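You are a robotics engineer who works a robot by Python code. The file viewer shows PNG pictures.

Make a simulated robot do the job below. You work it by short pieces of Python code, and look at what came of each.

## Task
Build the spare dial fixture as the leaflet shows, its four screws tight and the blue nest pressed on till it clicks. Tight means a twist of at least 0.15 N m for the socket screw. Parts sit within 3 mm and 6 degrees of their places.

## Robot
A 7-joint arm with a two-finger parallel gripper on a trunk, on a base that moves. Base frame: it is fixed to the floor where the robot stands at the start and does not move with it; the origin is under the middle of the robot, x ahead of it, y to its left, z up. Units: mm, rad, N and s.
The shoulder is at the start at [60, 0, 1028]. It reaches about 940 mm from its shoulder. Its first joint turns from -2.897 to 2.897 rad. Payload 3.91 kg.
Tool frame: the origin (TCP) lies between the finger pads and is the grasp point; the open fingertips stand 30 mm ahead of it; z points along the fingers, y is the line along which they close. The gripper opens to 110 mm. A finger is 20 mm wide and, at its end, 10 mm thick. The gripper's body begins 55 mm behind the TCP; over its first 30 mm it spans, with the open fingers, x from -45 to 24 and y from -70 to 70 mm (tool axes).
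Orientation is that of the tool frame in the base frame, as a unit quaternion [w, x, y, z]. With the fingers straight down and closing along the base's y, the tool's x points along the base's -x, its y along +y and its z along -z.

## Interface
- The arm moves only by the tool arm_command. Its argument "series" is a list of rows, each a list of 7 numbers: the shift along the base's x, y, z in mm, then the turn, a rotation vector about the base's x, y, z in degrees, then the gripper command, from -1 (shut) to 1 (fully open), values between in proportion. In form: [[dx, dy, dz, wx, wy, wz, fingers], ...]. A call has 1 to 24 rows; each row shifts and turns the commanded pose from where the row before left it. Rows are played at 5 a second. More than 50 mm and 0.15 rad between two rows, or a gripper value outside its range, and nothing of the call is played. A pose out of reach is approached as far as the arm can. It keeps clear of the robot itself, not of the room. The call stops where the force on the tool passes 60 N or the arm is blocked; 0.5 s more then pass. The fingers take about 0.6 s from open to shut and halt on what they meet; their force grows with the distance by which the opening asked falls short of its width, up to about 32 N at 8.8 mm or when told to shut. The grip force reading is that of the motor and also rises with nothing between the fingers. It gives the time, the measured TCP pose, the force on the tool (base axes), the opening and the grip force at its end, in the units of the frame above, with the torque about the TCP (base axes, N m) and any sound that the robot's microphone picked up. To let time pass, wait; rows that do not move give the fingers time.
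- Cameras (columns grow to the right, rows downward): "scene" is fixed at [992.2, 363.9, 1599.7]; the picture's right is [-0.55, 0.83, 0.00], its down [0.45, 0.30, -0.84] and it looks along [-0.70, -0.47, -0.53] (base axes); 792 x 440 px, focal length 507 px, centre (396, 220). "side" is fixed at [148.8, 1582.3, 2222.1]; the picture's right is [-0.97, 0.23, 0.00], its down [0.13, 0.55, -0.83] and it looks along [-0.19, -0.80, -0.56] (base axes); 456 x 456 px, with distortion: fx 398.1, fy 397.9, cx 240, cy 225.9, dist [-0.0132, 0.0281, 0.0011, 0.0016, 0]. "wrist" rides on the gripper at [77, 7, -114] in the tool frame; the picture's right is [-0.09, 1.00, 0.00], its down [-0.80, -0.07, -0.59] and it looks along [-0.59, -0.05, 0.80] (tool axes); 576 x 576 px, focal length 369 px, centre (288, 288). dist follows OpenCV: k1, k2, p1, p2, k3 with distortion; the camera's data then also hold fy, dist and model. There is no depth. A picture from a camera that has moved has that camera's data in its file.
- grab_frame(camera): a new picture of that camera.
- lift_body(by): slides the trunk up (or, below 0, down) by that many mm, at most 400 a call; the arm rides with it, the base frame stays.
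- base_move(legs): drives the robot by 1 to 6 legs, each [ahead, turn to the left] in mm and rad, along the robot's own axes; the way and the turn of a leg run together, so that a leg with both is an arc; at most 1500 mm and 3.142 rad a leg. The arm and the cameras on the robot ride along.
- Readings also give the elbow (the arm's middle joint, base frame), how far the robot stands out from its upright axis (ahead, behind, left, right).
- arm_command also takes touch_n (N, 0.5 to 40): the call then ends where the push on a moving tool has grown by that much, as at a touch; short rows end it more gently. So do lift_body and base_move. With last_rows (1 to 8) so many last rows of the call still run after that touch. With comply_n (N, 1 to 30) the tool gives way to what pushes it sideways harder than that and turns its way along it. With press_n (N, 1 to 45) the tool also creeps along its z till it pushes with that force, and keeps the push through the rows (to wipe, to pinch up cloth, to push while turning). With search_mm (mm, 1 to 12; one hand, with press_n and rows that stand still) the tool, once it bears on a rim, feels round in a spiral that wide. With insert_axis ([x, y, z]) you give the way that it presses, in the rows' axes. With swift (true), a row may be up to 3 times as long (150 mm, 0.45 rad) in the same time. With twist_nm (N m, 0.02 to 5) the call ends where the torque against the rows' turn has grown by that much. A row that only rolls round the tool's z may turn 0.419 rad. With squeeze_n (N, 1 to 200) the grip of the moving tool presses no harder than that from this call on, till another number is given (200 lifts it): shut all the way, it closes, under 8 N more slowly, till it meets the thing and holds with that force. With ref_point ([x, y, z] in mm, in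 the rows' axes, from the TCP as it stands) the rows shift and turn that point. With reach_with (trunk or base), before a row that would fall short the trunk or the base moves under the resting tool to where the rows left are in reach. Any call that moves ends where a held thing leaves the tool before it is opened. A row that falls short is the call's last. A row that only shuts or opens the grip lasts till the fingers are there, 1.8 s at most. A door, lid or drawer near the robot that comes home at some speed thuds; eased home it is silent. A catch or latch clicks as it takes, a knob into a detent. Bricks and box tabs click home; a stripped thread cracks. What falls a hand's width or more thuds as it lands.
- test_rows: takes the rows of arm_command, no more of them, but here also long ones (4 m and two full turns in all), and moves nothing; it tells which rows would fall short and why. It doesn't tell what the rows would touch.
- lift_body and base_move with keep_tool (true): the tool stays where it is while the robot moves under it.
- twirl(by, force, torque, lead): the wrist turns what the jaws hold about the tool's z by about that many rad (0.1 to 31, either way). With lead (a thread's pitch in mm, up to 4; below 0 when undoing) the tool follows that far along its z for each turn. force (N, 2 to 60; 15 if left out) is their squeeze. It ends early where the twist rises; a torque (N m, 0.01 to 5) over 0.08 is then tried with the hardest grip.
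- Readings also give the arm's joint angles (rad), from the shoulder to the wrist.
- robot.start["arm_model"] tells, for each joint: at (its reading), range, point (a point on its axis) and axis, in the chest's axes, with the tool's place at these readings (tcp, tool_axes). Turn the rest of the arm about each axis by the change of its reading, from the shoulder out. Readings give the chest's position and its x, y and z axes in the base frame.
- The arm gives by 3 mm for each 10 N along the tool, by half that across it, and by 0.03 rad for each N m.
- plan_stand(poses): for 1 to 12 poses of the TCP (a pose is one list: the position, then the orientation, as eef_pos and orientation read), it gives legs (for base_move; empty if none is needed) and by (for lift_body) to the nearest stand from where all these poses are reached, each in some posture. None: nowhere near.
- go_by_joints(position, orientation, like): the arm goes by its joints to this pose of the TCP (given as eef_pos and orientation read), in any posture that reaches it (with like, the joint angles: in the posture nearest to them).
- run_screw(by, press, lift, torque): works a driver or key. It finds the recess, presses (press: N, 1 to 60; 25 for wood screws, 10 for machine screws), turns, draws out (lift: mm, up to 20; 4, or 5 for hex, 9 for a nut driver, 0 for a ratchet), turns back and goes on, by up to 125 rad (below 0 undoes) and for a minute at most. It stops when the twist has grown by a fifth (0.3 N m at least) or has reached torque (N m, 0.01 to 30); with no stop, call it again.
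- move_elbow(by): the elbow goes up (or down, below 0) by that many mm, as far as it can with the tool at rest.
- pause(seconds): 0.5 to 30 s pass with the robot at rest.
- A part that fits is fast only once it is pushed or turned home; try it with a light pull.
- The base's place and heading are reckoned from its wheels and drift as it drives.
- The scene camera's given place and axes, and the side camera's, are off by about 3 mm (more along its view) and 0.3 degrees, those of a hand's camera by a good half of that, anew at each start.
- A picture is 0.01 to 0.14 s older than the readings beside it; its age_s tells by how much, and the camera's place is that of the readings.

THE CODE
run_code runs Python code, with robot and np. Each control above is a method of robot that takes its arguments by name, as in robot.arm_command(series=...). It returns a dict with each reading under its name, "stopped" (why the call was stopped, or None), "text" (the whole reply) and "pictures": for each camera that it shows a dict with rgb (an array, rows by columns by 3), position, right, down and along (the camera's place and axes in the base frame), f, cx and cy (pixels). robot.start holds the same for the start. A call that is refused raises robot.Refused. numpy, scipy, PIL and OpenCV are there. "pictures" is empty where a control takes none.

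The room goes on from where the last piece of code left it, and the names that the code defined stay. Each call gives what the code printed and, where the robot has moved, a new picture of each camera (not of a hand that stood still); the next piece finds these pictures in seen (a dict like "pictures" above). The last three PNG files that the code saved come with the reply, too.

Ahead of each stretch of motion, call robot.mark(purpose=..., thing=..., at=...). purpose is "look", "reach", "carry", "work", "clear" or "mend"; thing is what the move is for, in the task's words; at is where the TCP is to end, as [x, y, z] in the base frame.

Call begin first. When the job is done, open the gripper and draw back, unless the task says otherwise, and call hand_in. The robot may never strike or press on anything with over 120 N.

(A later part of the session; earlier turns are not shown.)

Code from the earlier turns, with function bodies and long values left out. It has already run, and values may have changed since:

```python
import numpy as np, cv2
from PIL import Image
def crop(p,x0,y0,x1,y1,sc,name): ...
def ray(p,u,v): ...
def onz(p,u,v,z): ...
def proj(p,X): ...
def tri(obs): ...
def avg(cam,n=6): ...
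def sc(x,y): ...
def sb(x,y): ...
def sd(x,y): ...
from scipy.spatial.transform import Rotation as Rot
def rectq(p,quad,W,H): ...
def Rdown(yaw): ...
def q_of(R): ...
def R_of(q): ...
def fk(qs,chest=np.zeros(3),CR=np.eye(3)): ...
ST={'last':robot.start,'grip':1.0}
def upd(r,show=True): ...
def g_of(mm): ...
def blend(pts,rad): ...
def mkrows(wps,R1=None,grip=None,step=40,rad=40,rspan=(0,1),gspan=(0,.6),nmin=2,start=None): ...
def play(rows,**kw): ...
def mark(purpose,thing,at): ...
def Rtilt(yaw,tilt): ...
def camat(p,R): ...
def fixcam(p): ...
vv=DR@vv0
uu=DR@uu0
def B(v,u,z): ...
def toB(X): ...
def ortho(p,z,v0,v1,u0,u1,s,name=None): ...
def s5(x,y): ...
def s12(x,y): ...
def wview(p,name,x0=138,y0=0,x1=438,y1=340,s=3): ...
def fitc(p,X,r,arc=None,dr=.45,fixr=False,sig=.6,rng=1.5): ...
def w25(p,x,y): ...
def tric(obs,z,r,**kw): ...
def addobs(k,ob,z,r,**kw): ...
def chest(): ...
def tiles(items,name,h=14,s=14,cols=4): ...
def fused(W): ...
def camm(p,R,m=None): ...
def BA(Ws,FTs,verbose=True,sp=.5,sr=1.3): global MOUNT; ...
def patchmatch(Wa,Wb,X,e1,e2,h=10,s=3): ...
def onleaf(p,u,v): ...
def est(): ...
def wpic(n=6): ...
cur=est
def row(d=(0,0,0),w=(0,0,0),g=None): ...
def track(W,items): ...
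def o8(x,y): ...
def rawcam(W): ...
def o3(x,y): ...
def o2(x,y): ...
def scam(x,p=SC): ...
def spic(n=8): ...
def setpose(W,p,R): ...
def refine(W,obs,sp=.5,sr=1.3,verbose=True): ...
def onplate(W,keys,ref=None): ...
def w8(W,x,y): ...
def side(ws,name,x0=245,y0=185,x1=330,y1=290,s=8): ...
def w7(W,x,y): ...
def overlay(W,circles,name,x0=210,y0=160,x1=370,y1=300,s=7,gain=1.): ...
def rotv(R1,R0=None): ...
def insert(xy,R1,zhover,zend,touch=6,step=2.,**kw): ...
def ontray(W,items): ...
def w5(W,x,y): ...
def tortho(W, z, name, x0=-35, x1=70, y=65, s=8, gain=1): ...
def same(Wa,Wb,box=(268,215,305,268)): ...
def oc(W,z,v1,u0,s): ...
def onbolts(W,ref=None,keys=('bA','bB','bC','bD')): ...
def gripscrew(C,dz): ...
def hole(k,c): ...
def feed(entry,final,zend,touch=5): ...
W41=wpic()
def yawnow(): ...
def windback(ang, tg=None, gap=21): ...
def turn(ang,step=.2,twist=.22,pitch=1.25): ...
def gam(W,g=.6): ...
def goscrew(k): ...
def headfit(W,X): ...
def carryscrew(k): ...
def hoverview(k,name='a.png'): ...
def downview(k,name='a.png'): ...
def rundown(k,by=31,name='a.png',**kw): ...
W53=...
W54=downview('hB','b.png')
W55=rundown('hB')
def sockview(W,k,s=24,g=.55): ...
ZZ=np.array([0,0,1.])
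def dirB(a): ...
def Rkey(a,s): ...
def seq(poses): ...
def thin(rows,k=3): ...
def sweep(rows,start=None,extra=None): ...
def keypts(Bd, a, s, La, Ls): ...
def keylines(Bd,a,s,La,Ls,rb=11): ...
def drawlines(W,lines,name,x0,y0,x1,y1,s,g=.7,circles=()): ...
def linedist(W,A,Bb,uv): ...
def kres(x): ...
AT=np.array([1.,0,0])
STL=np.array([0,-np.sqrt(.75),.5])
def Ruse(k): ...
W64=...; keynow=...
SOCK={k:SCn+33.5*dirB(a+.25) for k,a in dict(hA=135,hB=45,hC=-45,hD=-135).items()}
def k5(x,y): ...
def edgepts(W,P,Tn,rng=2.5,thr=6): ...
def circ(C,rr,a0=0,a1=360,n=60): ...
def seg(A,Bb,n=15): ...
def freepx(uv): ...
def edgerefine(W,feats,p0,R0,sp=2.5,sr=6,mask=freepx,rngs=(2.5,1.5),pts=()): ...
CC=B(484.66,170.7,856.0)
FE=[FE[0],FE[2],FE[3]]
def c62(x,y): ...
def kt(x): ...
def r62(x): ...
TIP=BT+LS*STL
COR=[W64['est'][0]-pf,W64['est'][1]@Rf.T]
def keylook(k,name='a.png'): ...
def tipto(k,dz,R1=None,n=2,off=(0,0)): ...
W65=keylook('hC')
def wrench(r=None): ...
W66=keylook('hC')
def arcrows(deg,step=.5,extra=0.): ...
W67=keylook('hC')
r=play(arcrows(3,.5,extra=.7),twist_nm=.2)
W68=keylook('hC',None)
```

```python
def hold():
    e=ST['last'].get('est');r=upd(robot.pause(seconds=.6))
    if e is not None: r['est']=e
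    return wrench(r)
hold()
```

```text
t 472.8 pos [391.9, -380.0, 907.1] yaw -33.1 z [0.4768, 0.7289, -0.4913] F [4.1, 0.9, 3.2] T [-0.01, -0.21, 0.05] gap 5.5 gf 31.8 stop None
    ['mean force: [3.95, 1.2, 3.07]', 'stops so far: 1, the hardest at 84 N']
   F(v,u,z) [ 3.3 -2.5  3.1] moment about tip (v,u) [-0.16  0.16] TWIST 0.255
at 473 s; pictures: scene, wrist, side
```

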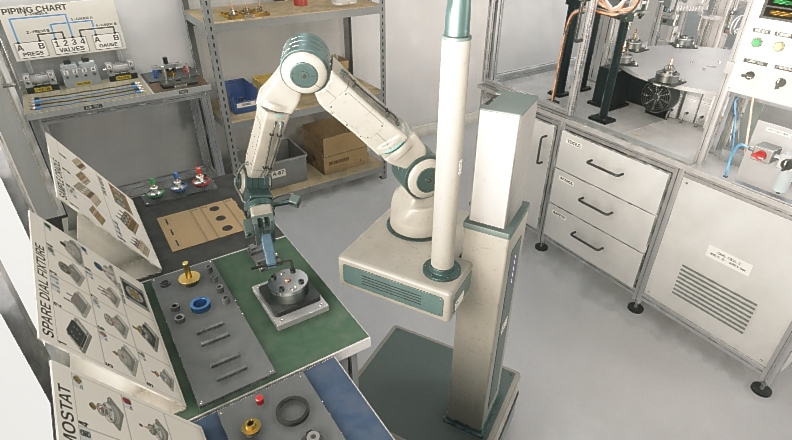

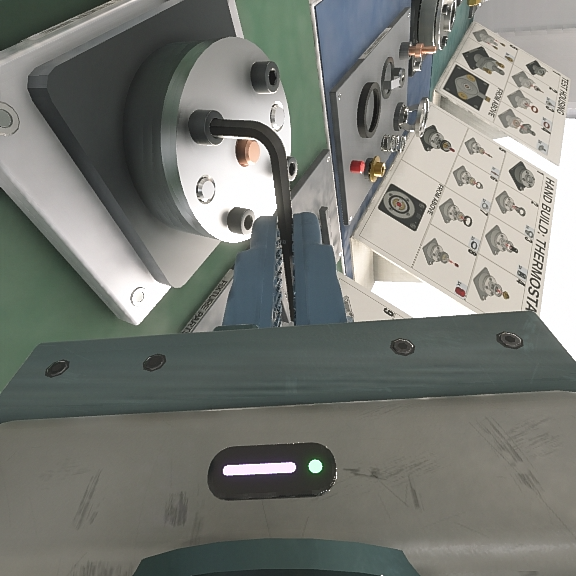

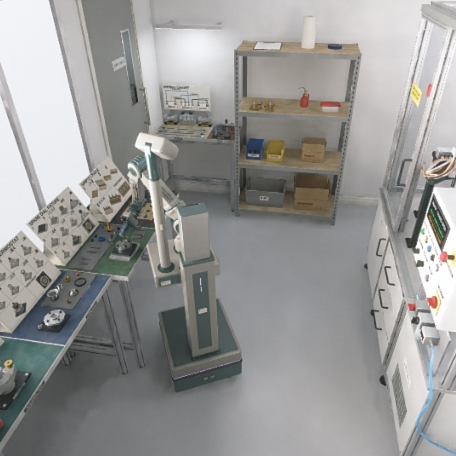

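```python
def keyout(back=5,extra=-.7):
    p,R=cur();mark('clear','hex key',p+[0,0,12])
    return play(arcrows(-back,1.7,extra=extra)+[row((0,0,1.5))]*2+[row((0,0,2.5))]*2,touch_n=9)
def keyover(k,dz=3.5):
    p,R=cur();R1=Ruse(k);tg=SOCK[k]+[0,0,dz]-R1@TIP;h=tg[2]+8
    mark('carry','hex key',tg-[0,0,dz+4])
    return play(mkrows([[*p[:2],h],[*tg[:2],h],tg],R1,step=16,rad=6,rspan=(.1,.9)))
r=keyout()
if not r['stopped']:
    r=keyover('hA');W69=keylook('hA')
    side([gam(W) for W in(W65,W68,W69)],'b.png',200,105,310,330,4)
    Image.fromarray(np.hstack([sockview(W64,'hC'),sockview(W69,'hC'),sockview(W69,'hD'),sockview(W69,'hB')])).save('c.png')
```

```text
t 474.5 pos [395.7, -377.9, 914.3] yaw -28.3 z [0.4108, 0.7629, -0.4993] F [0.2, 0.3, -0.4] T [0.01, -0.03, -0.03] gap 5.4 gf 32.0 stop None
    ["joints allow a turn about the tool's z of: [1.222, -5.061]", 'stops so far: 1, the hardest at 84 N']
t 476.4 pos [460.0, -347.4, 914.0] yaw -21.8 z [0.3203, 0.8044, -0.5003] F [-0.1, 0.0, -0.6] T [0.03, 0.04, 0.01] gap 5.4 gf 32.2 stop None
    ["joints allow a turn about the tool's z of: [1.047, -5.585]", 'stops so far: 1, the hardest at 84 N']
edge refined [552.51 173.4  913.34] [ 0.3  -0.09  0.05 -0.05 -0.41 -0.01] n 53 med px 0.12
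tip-socket (v,u,z) [-0.32  1.74  3.27] leg dir 88.2 lean deg [-0.14  0.09]
at 476 s; pictures: scene, wrist, side, a.png, b.png, c.png
```

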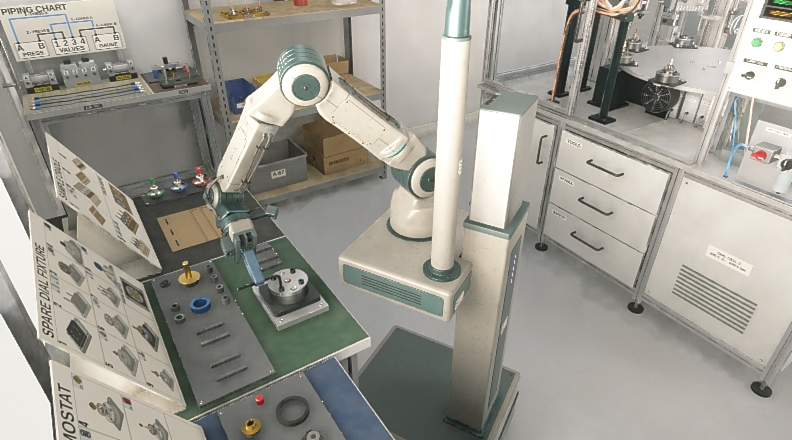

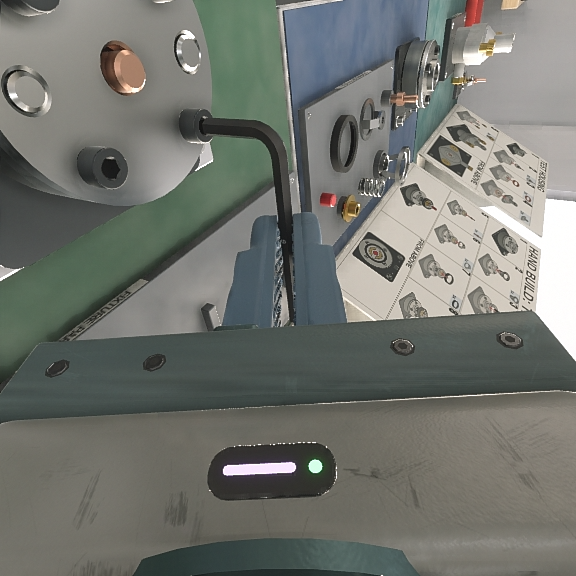

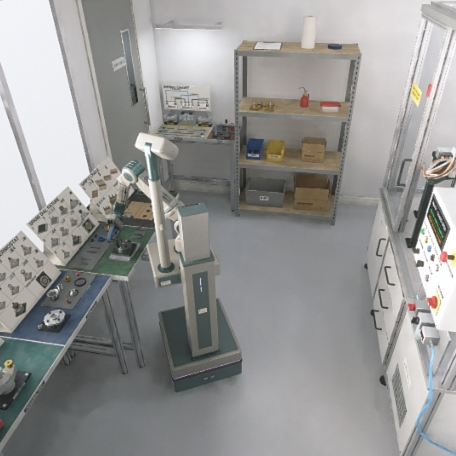

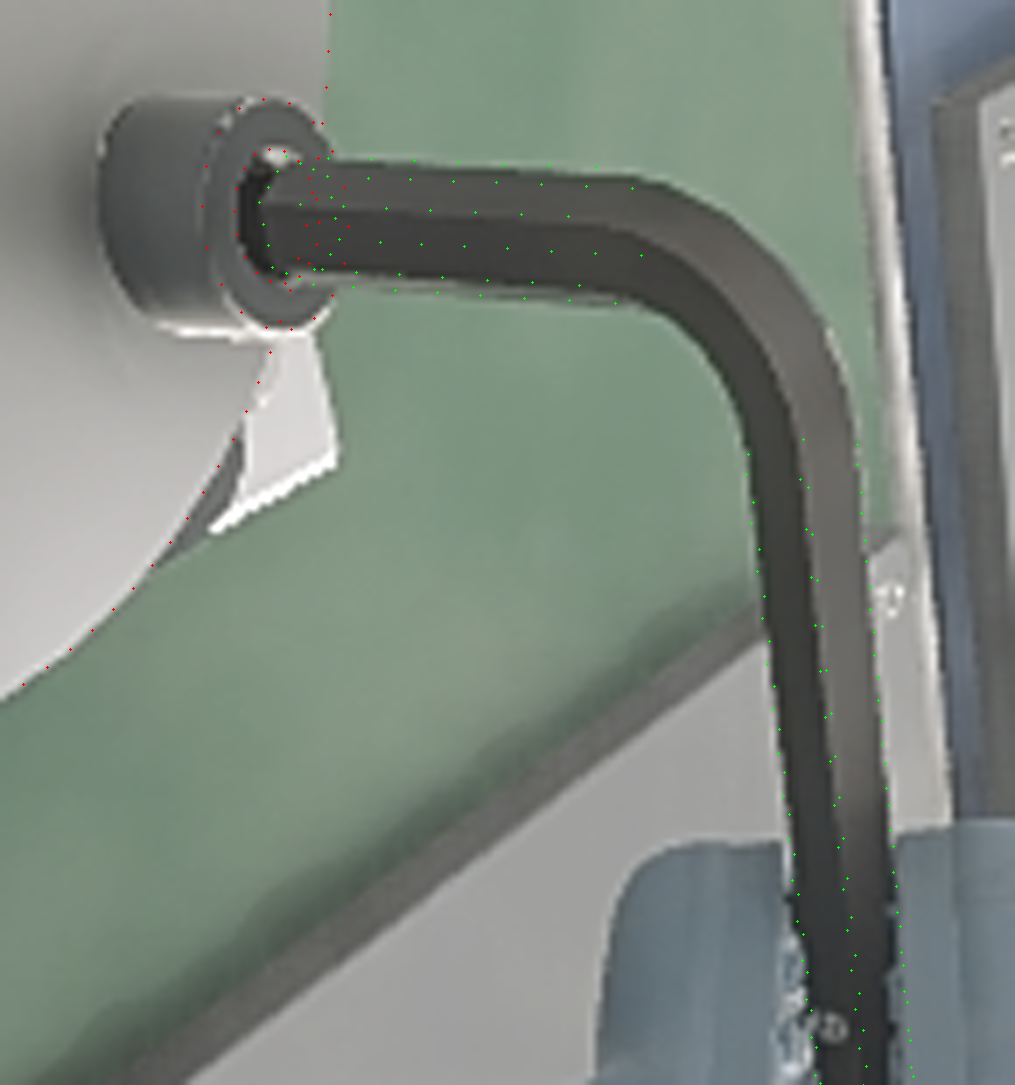

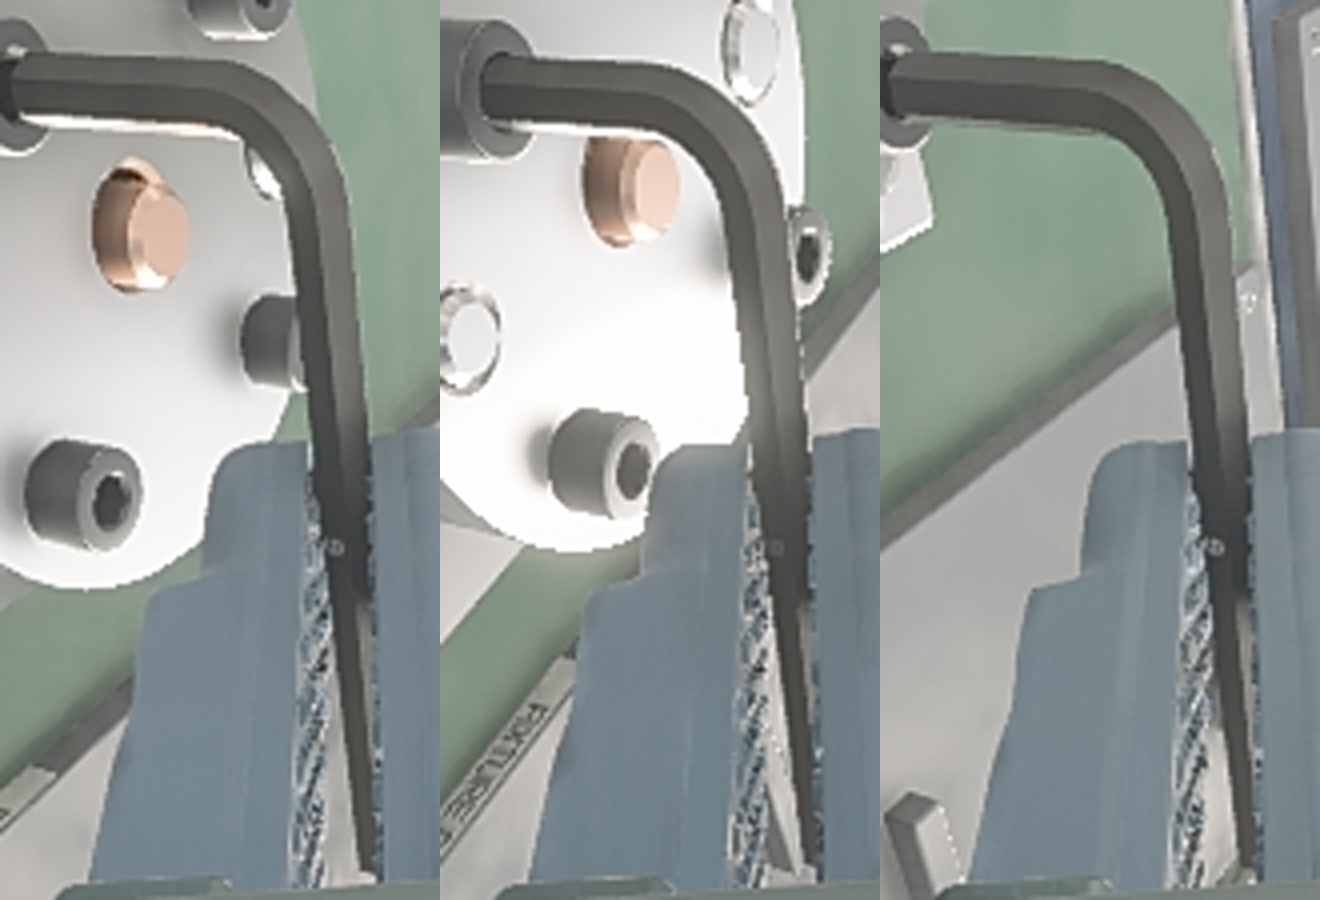

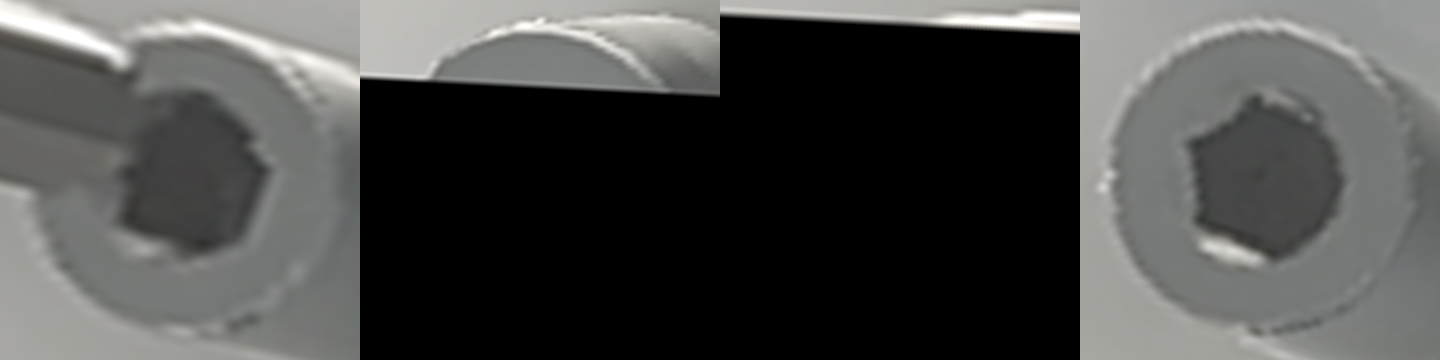

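```python
def tipoff(k): p,R=cur();d=p+R@TIP-SOCK[k];return np.array([d@vv,d@uu,d[2]])
def keyin(k):
    mark('work','hex key and socket screw',SOCK[k]-[0,0,4]-Ruse(k)@TIP)
    if np.linalg.norm(tipoff(k)[:2])>.5:
        r=play(tipto(k,1.8,n=2),touch_n=3);W=keylook(k,None)
    if np.linalg.norm(tipoff(k)[:2])>.8: print('not centred');return None
    r=play(tipto(k,1.2,n=1)+[row((0,0,-.6))]*9,touch_n=3)
    W=keylook(k);wrench();return W
W70=keyin('hA')
```

```text
t 477.3 pos [461.6, -347.2, 911.7] yaw -21.8 z [0.3203, 0.8044, -0.5003] F [0.5, -0.7, -0.1] T [0.02, 0.01, 0.02] gap 5.4 gf 32.5 stop None
    ["joints allow a turn about the tool's z of: [1.047, -5.585]", 'stops so far: 1, the hardest at 84 N']
edge refined [552.08 172.88 911.93] [-0.62  0.3  -0.11  0.21  0.11 -0.03] n 54 med px 0.13
tip-socket (v,u,z) [-0.71  1.21  1.83] leg dir 88.2 lean deg [-0.13  0.15]
not centred
at 477 s; pictures: scene, wrist, side
```

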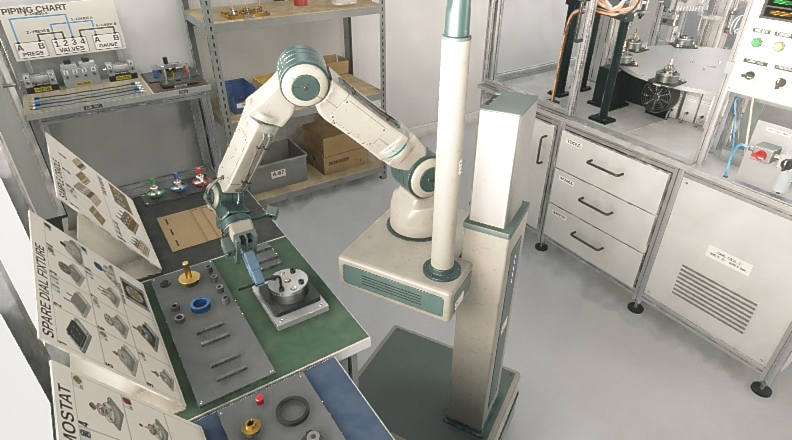

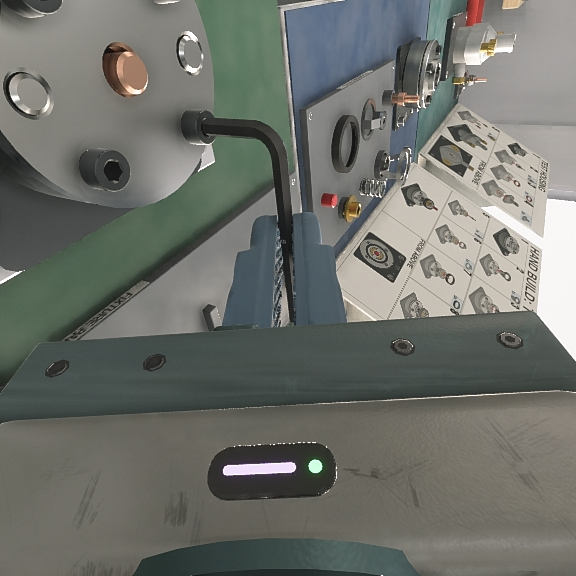

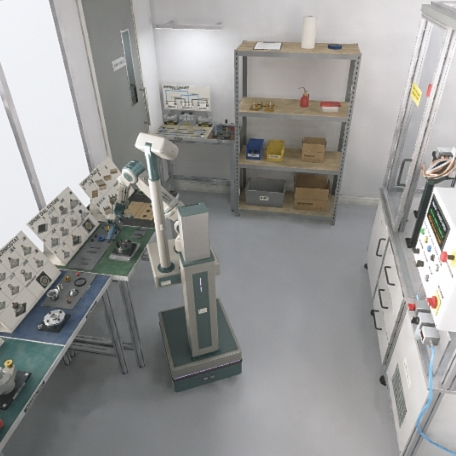

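```python
for W in(W53,W54,W55,W41):
    print([ (toB(C)[:2].round(2).tolist(),round(float(rr),2)) for C,rr in (fitc(W,CC+32.9*dirB(.25),6.25,rng=.4,dr=.3),fitc(W,CC-32.9*dirB(.25),7.2,rng=.4,dr=.3),fitc(W,CC,45.1))])
def keylook(k,name='a.png',W=None):
    W=wpic() if W is None else W;pf,Rf=fused(W);p0,R0=pf+COR[0],COR[1]@Rf;setpose(W,p0,R0)
    edgerefine(W,FE,p0,R0,sp=.9,sr=1.5,rngs=(3.5,2))
    edgerefine(W,FE+FE2,p0,R0,sp=.9,sr=1.5,rngs=(1.2,1.0))
    p,R=cur();d=p+R@TIP-SOCK[k];a=R@AT;s=R@STL
    print('tip-socket (v,u,z)',np.round([d@vv,d@uu,d[2]],2),'leg dir %.1f'%(np.degrees(np.arctan2(a@vv,a@uu))+180),'lean deg',np.degrees([s@vv,s@uu]).round(2))
    if name: drawlines(W,keynow(),name,0,0,310,230,5,circles=[(SOCK[j],rr) for j in SOCK for rr in(6.2,3.6)]+[(CC,45.1),(CC+32.9*dirB(.25),6.25),(CC-32.9*dirB(.25),7.2)])
    return W
FE2=[circ(CC+32.9*dirB(.25),6.25,n=24),circ(CC-32.9*dirB(.25),7.2,n=24)]
W70=keylook('hA')
```

```text
[([485.28, 204.08], 5.65), ([484.61, 138.23], 6.79), ([484.58, 170.62], 45.09)]
[([485.32, 204.25], 5.69), ([484.66, 138.28], 6.77), ([484.69, 170.69], 45.11)]
[([484.3, 203.61], 6.27), ([484.24, 138.43], 6.74), ([484.25, 170.67], 44.97)]
[([484.88, 203.95], 6.31), ([484.62, 138.37], 6.76), ([484.6, 170.87], 45.1)]
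edge refined [552.08 172.88 911.93] [-0.62  0.3  -0.1   0.18  0.1  -0.02] n 54 med px 0.12
edge refined [552.12 172.82 911.78] [-0.57  0.35 -0.25 -0.13 -0.2  -1.1 ] n 92 med px 0.15
tip-socket (v,u,z) [-0.63  1.12  1.66] leg dir 88.1 lean deg [-0.11  0.16]
at 477 s; pictures: a.png
```

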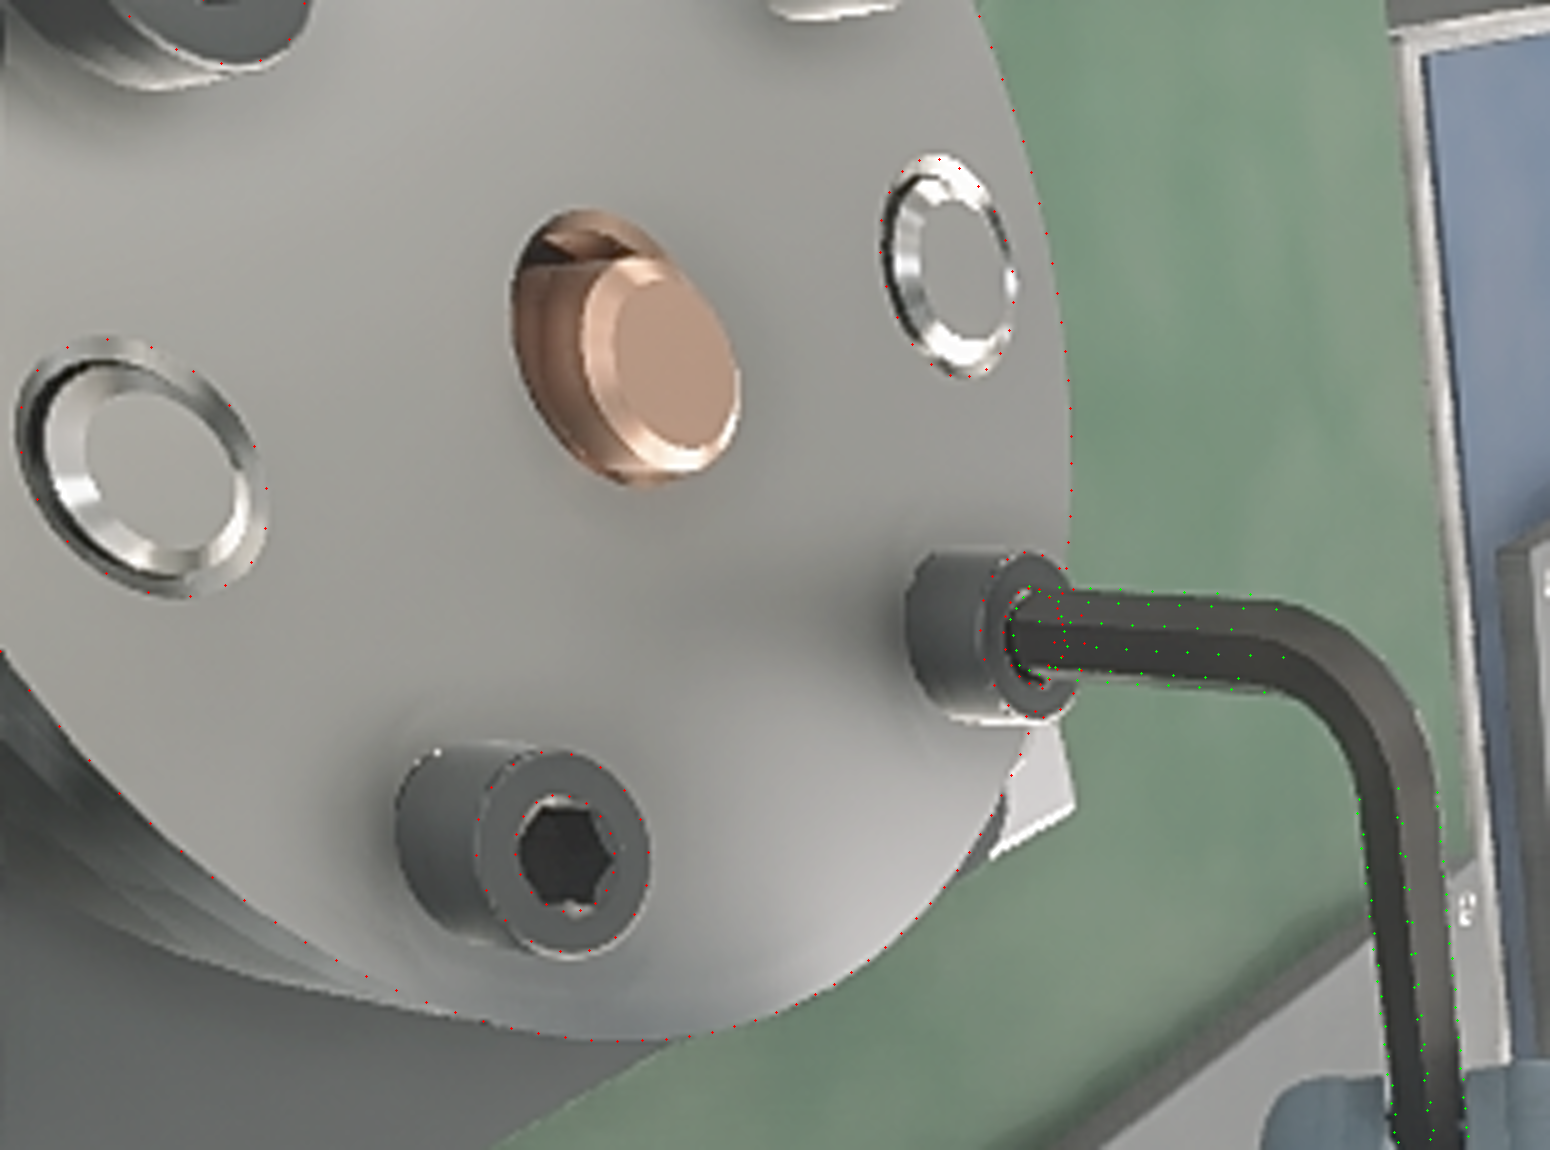

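```python
def keyin(k):
    mark('work','hex key and socket screw',SOCK[k]-[0,0,4]-Ruse(k)@TIP)
    for dz in(1.6,1.3):
        if np.linalg.norm(tipoff(k)[:2])>.55:
            r=play(tipto(k,dz,n=2),touch_n=3);W=keylook(k,None)
    if np.linalg.norm(tipoff(k)[:2])>.8: print('not centred');return None
    d=tipoff(k)
    r=play(tipto(k,.9,n=1,off=d[:2]*.5)+[row((0,0,-.6))]*8,touch_n=3)
    W=keylook(k);wrench();return W
W71=keyin('hA')
```

```text
t 478.0 pos [462.2, -346.1, 912.0] yaw -21.8 z [0.3239, 0.807, -0.4938] F [-0.3, 0.4, -0.9] T [-0.02, 0.0, -0.02] gap 5.4 gf 32.1 stop None
    ["joints allow a turn about the tool's z of: [1.047, -5.585]", 'stops so far: 1, the hardest at 84 N']
edge refined [553.13 171.44 911.6 ] [-0.27  0.37  0.21  0.3   0.22 -0.04] n 53 med px 0.08
edge refined [553.09 171.46 911.58] [-0.32  0.38  0.18 -0.25 -0.41 -0.83] n 87 med px 0.13
tip-socket (v,u,z) [ 0.55 -0.53  1.41] leg dir 88.2 lean deg [ 0.18 -0.24]
t 478.6 pos [461.1, -347.2, 912.3] yaw -22.4 z [0.3295, 0.8002, -0.5011] F [0.1, 0.3, -0.1] T [-0.04, -0.04, 0.02] gap 5.4 gf 31.5 stop None
    ["joints allow a turn about the tool's z of: [1.047, -5.585]", 'stops so far: 1, the hardest at 84 N']
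edge refined [552.61 172.38 911.46] [-0.06  0.11 -0.12  0.06  0.01 -0.01] n 55 med px 0.1
edge refined [552.7  172.31 911.24] [ 0.04  0.15 -0.34  0.23 -0.48 -0.71] n 93 med px 0.15
tip-socket (v,u,z) [0.19 0.22 1.1 ] leg dir 87.6 lean deg [-0.09  0.16]
t 480.7 pos [461.1, -346.6, 908.0] yaw -21.9 z [0.3247, 0.8066, -0.494] F [-0.3, 1.2, -0.2] T [-0.01, 0.04, 0.02] gap 5.4 gf 31.9 stop None
    ["joints allow a turn about the tool's z of: [1.047, -5.585]", 'stops so far: 1, the hardest at 84 N']
edge refined [552.7  172.18 906.87] [-0.27  0.48  0.05  0.25  0.13 -0.05] n 54 med px 0.14
edge refined [552.89 172.   906.51] [-0.03  0.59 -0.31  0.81  0.04 -0.72] n 95 med px 0.2
tip-socket (v,u,z) [ 0.33 -0.08 -3.59] leg dir 88.1 lean deg [ 0.11 -0.26]
   F(v,u,z) [-0.7 -1.  -0.2] moment about tip (v,u) [-0.07 -0.01] TWIST 0.047
at 481 s; pictures: scene, wrist, side, a.png
```

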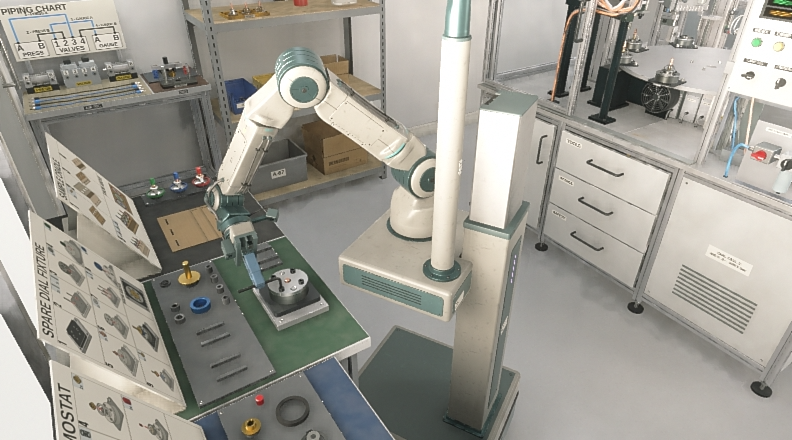

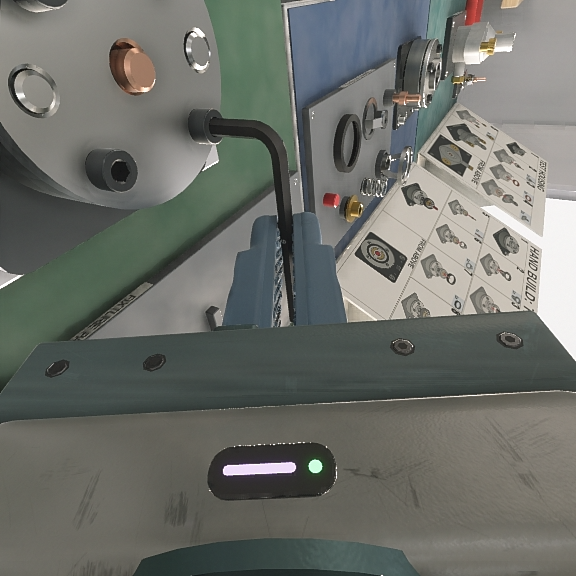

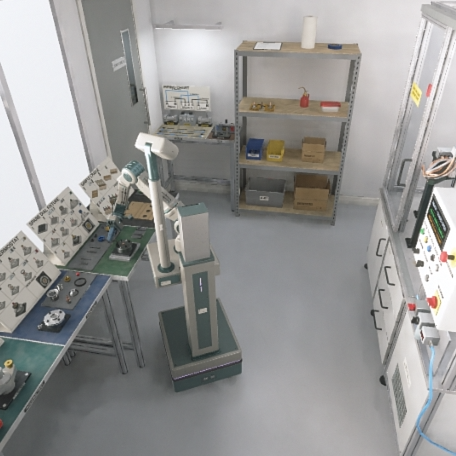

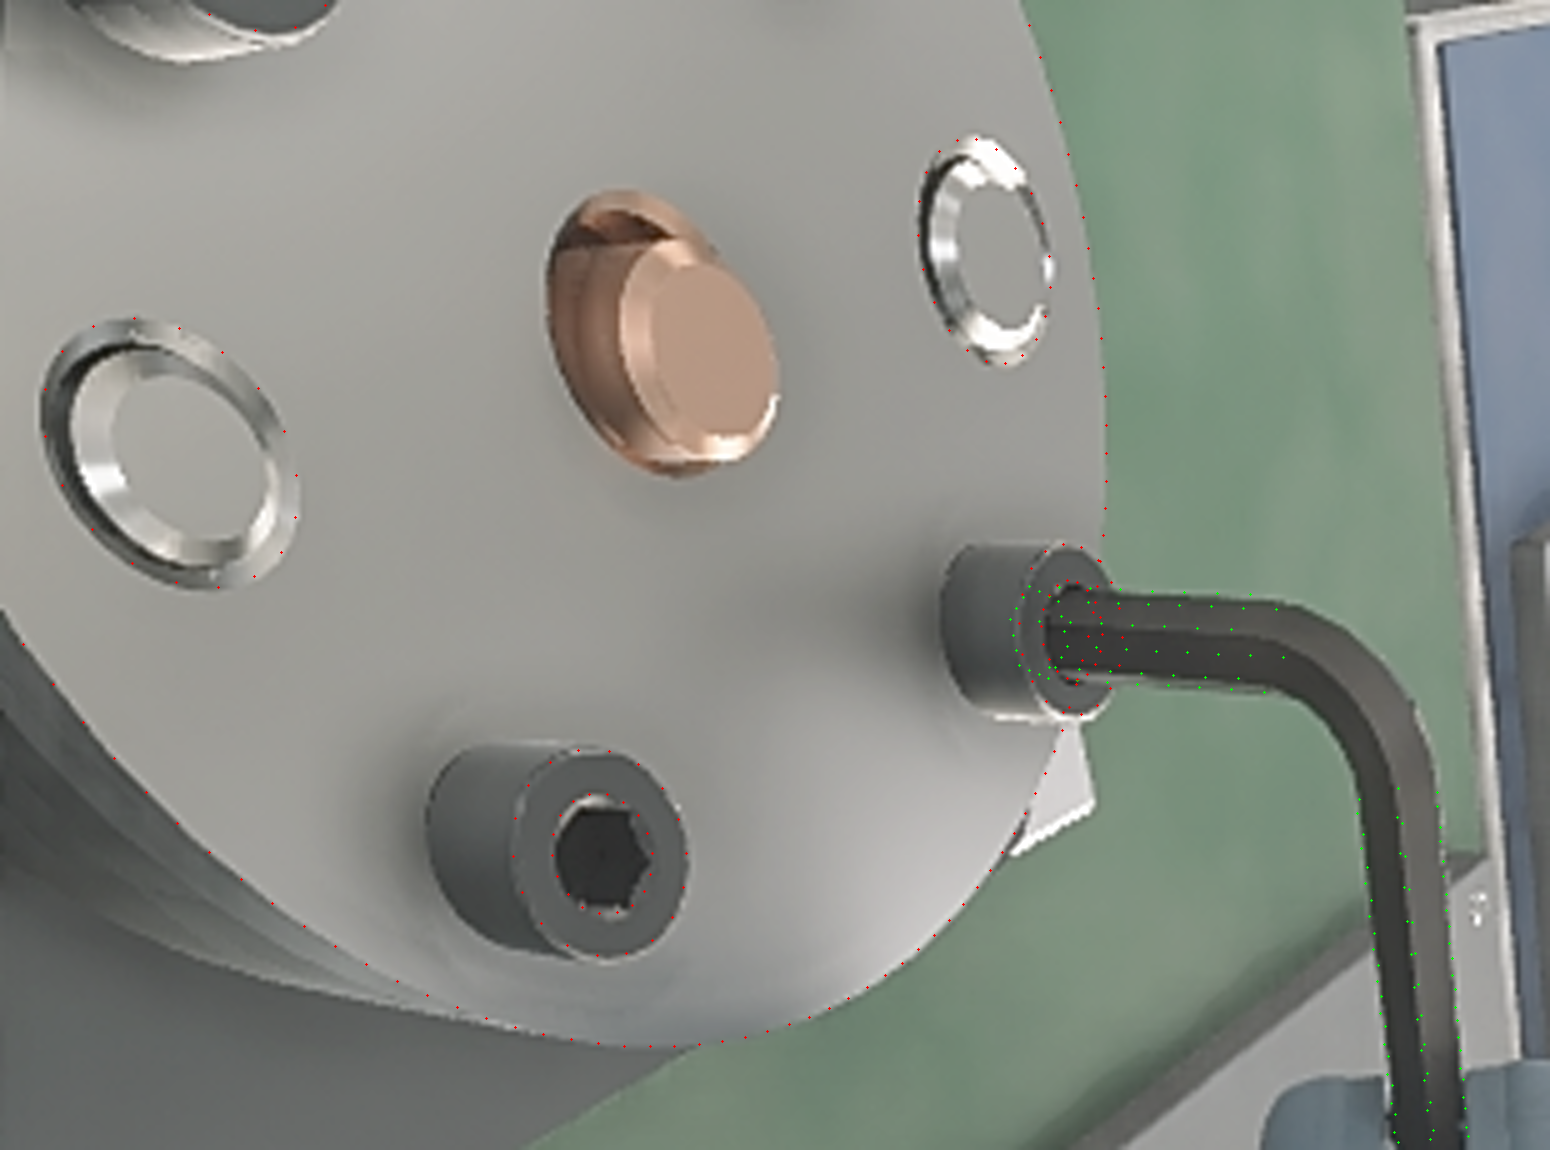

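```python
keylook('hA',None);wrench()
mark('work','socket screw',cur()[0])
r=play([row((0,0,-.4))]+arcrows(9,.5),twist_nm=.12)
keylook('hA');wrench()
```

```text
edge refined [552.7  172.18 906.87] [-0.27  0.48  0.06  0.26  0.12 -0.05] n 54 med px 0.14
edge refined [552.88 172.01 906.53] [-0.04  0.58 -0.29  0.69 -0.08 -0.91] n 95 med px 0.23
tip-socket (v,u,z) [ 0.33 -0.07 -3.58] leg dir 88.0 lean deg [ 0.11 -0.26]
   F(v,u,z) [-0.7 -1.  -0.2] moment about tip (v,u) [-0.07 -0.01] TWIST 0.047
t 484.4 pos [457.0, -349.4, 907.1] yaw -28.4 z [0.4158, 0.7598, -0.4999] F [-0.4, 0.4, 0.4] T [0.02, -0.03, 0.1] gap 5.4 gf 31.7 stop stopped in row 17: the torque grew by the amount asked; the commanded pose is now the measured one
    ["joints allow a turn about the tool's z of: [1.047, -5.061]", 'stops so far: 1, the hardest at 84 N', 'stopped in row 17: the torque grew by the amount asked; the commanded pose is now the measured one']
edge refined [549.31 175.91 906.46] [-0.03  0.66  0.18  0.04 -0.06 -0.05] n 57 med px 0.12
edge refined [549.46 175.79 906.2 ] [ 0.15  0.72 -0.08  0.17  0.12 -0.61] n 100 med px 0.25
tip-socket (v,u,z) [ 0.31 -0.65 -4.33] leg dir 81.6 lean deg [0.41 0.21]
   F(v,u,z) [-0.5 -0.2  0.4] moment about tip (v,u) [0.01 0.06] TWIST 0.094
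at 484 s; pictures: scene, wrist, side, a.png
```

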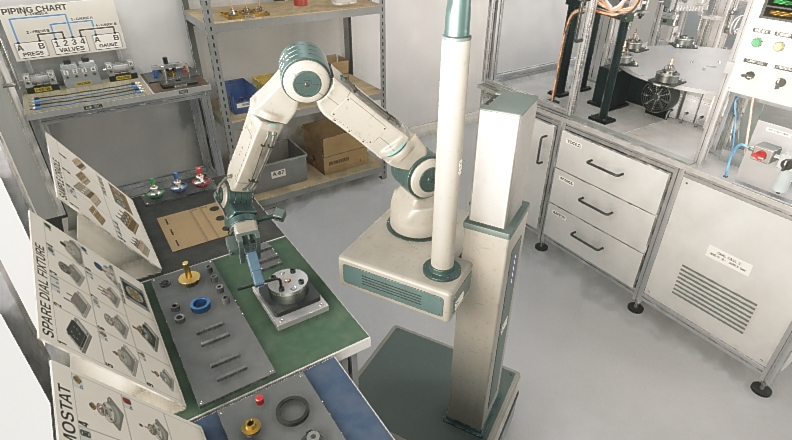

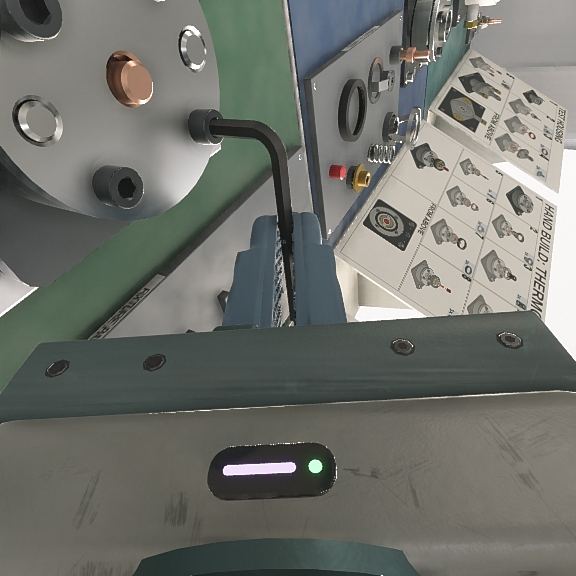

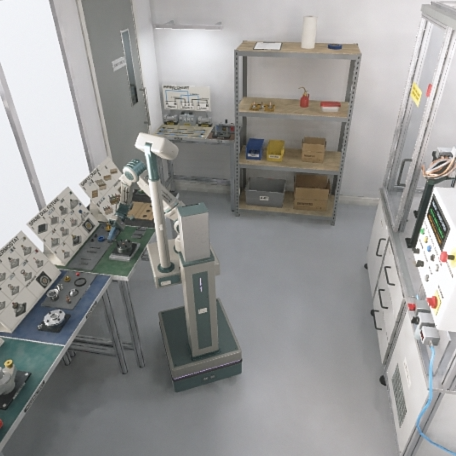

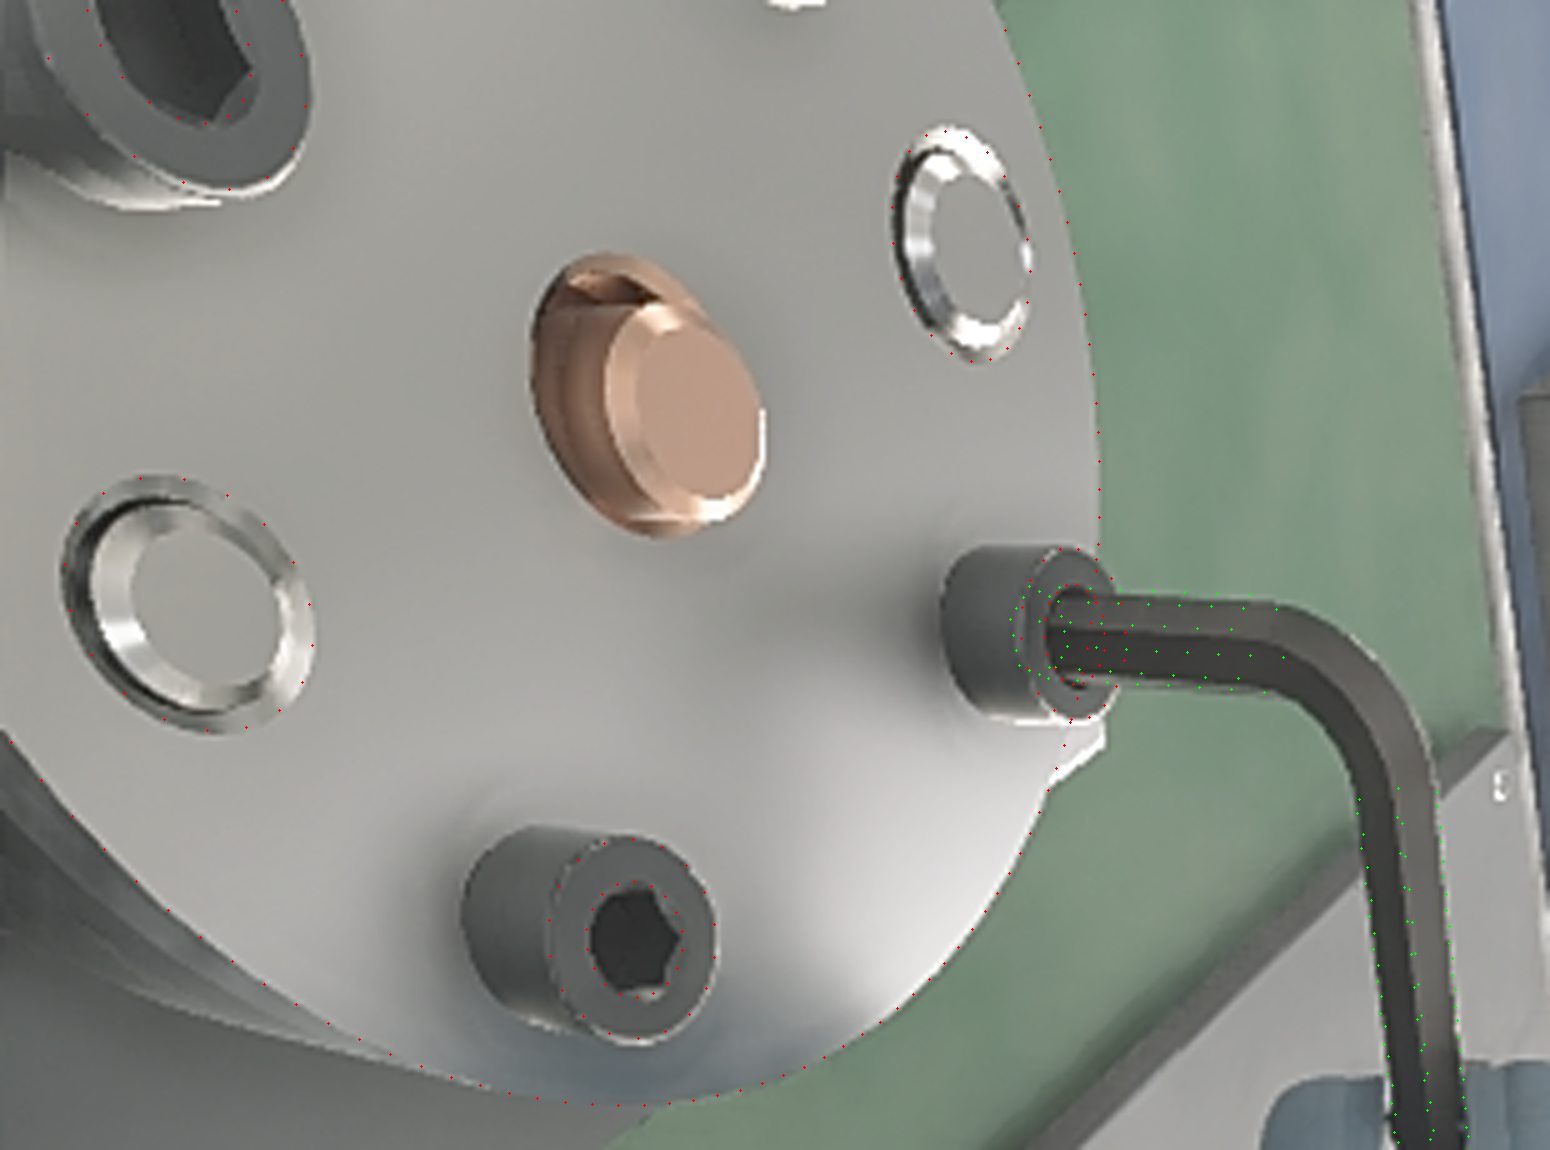

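```python
r=play(arcrows(3.5,.5,extra=.8),twist_nm=.22)
keylook('hA');wrench()
```

```text
t 486.4 pos [455.0, -351.4, 907.9] yaw -31.8 z [0.4616, 0.7338, -0.4985] F [3.4, 2.2, 2.4] T [-0.02, -0.21, 0.12] gap 5.6 gf 31.9 stop None
    ["joints allow a turn about the tool's z of: [1.047, -5.061]", 'stops so far: 1, the hardest at 84 N']
edge refined [547.36 177.6  906.59] [-0.45  0.92  0.12 -0.   -0.11 -0.17] n 57 med px 0.08
edge refined [547.53 177.55 906.37] [-0.27  0.9  -0.1   0.18  0.25 -1.38] n 97 med px 0.18
tip-socket (v,u,z) [ 0.61 -1.32 -4.4 ] leg dir 78.0 lean deg [0.73 0.26]
   F(v,u,z) [ 2.4 -3.2  2.4] moment about tip (v,u) [-0.18  0.18] TWIST 0.322
at 486 s; pictures: scene, wrist, side, a.png
```

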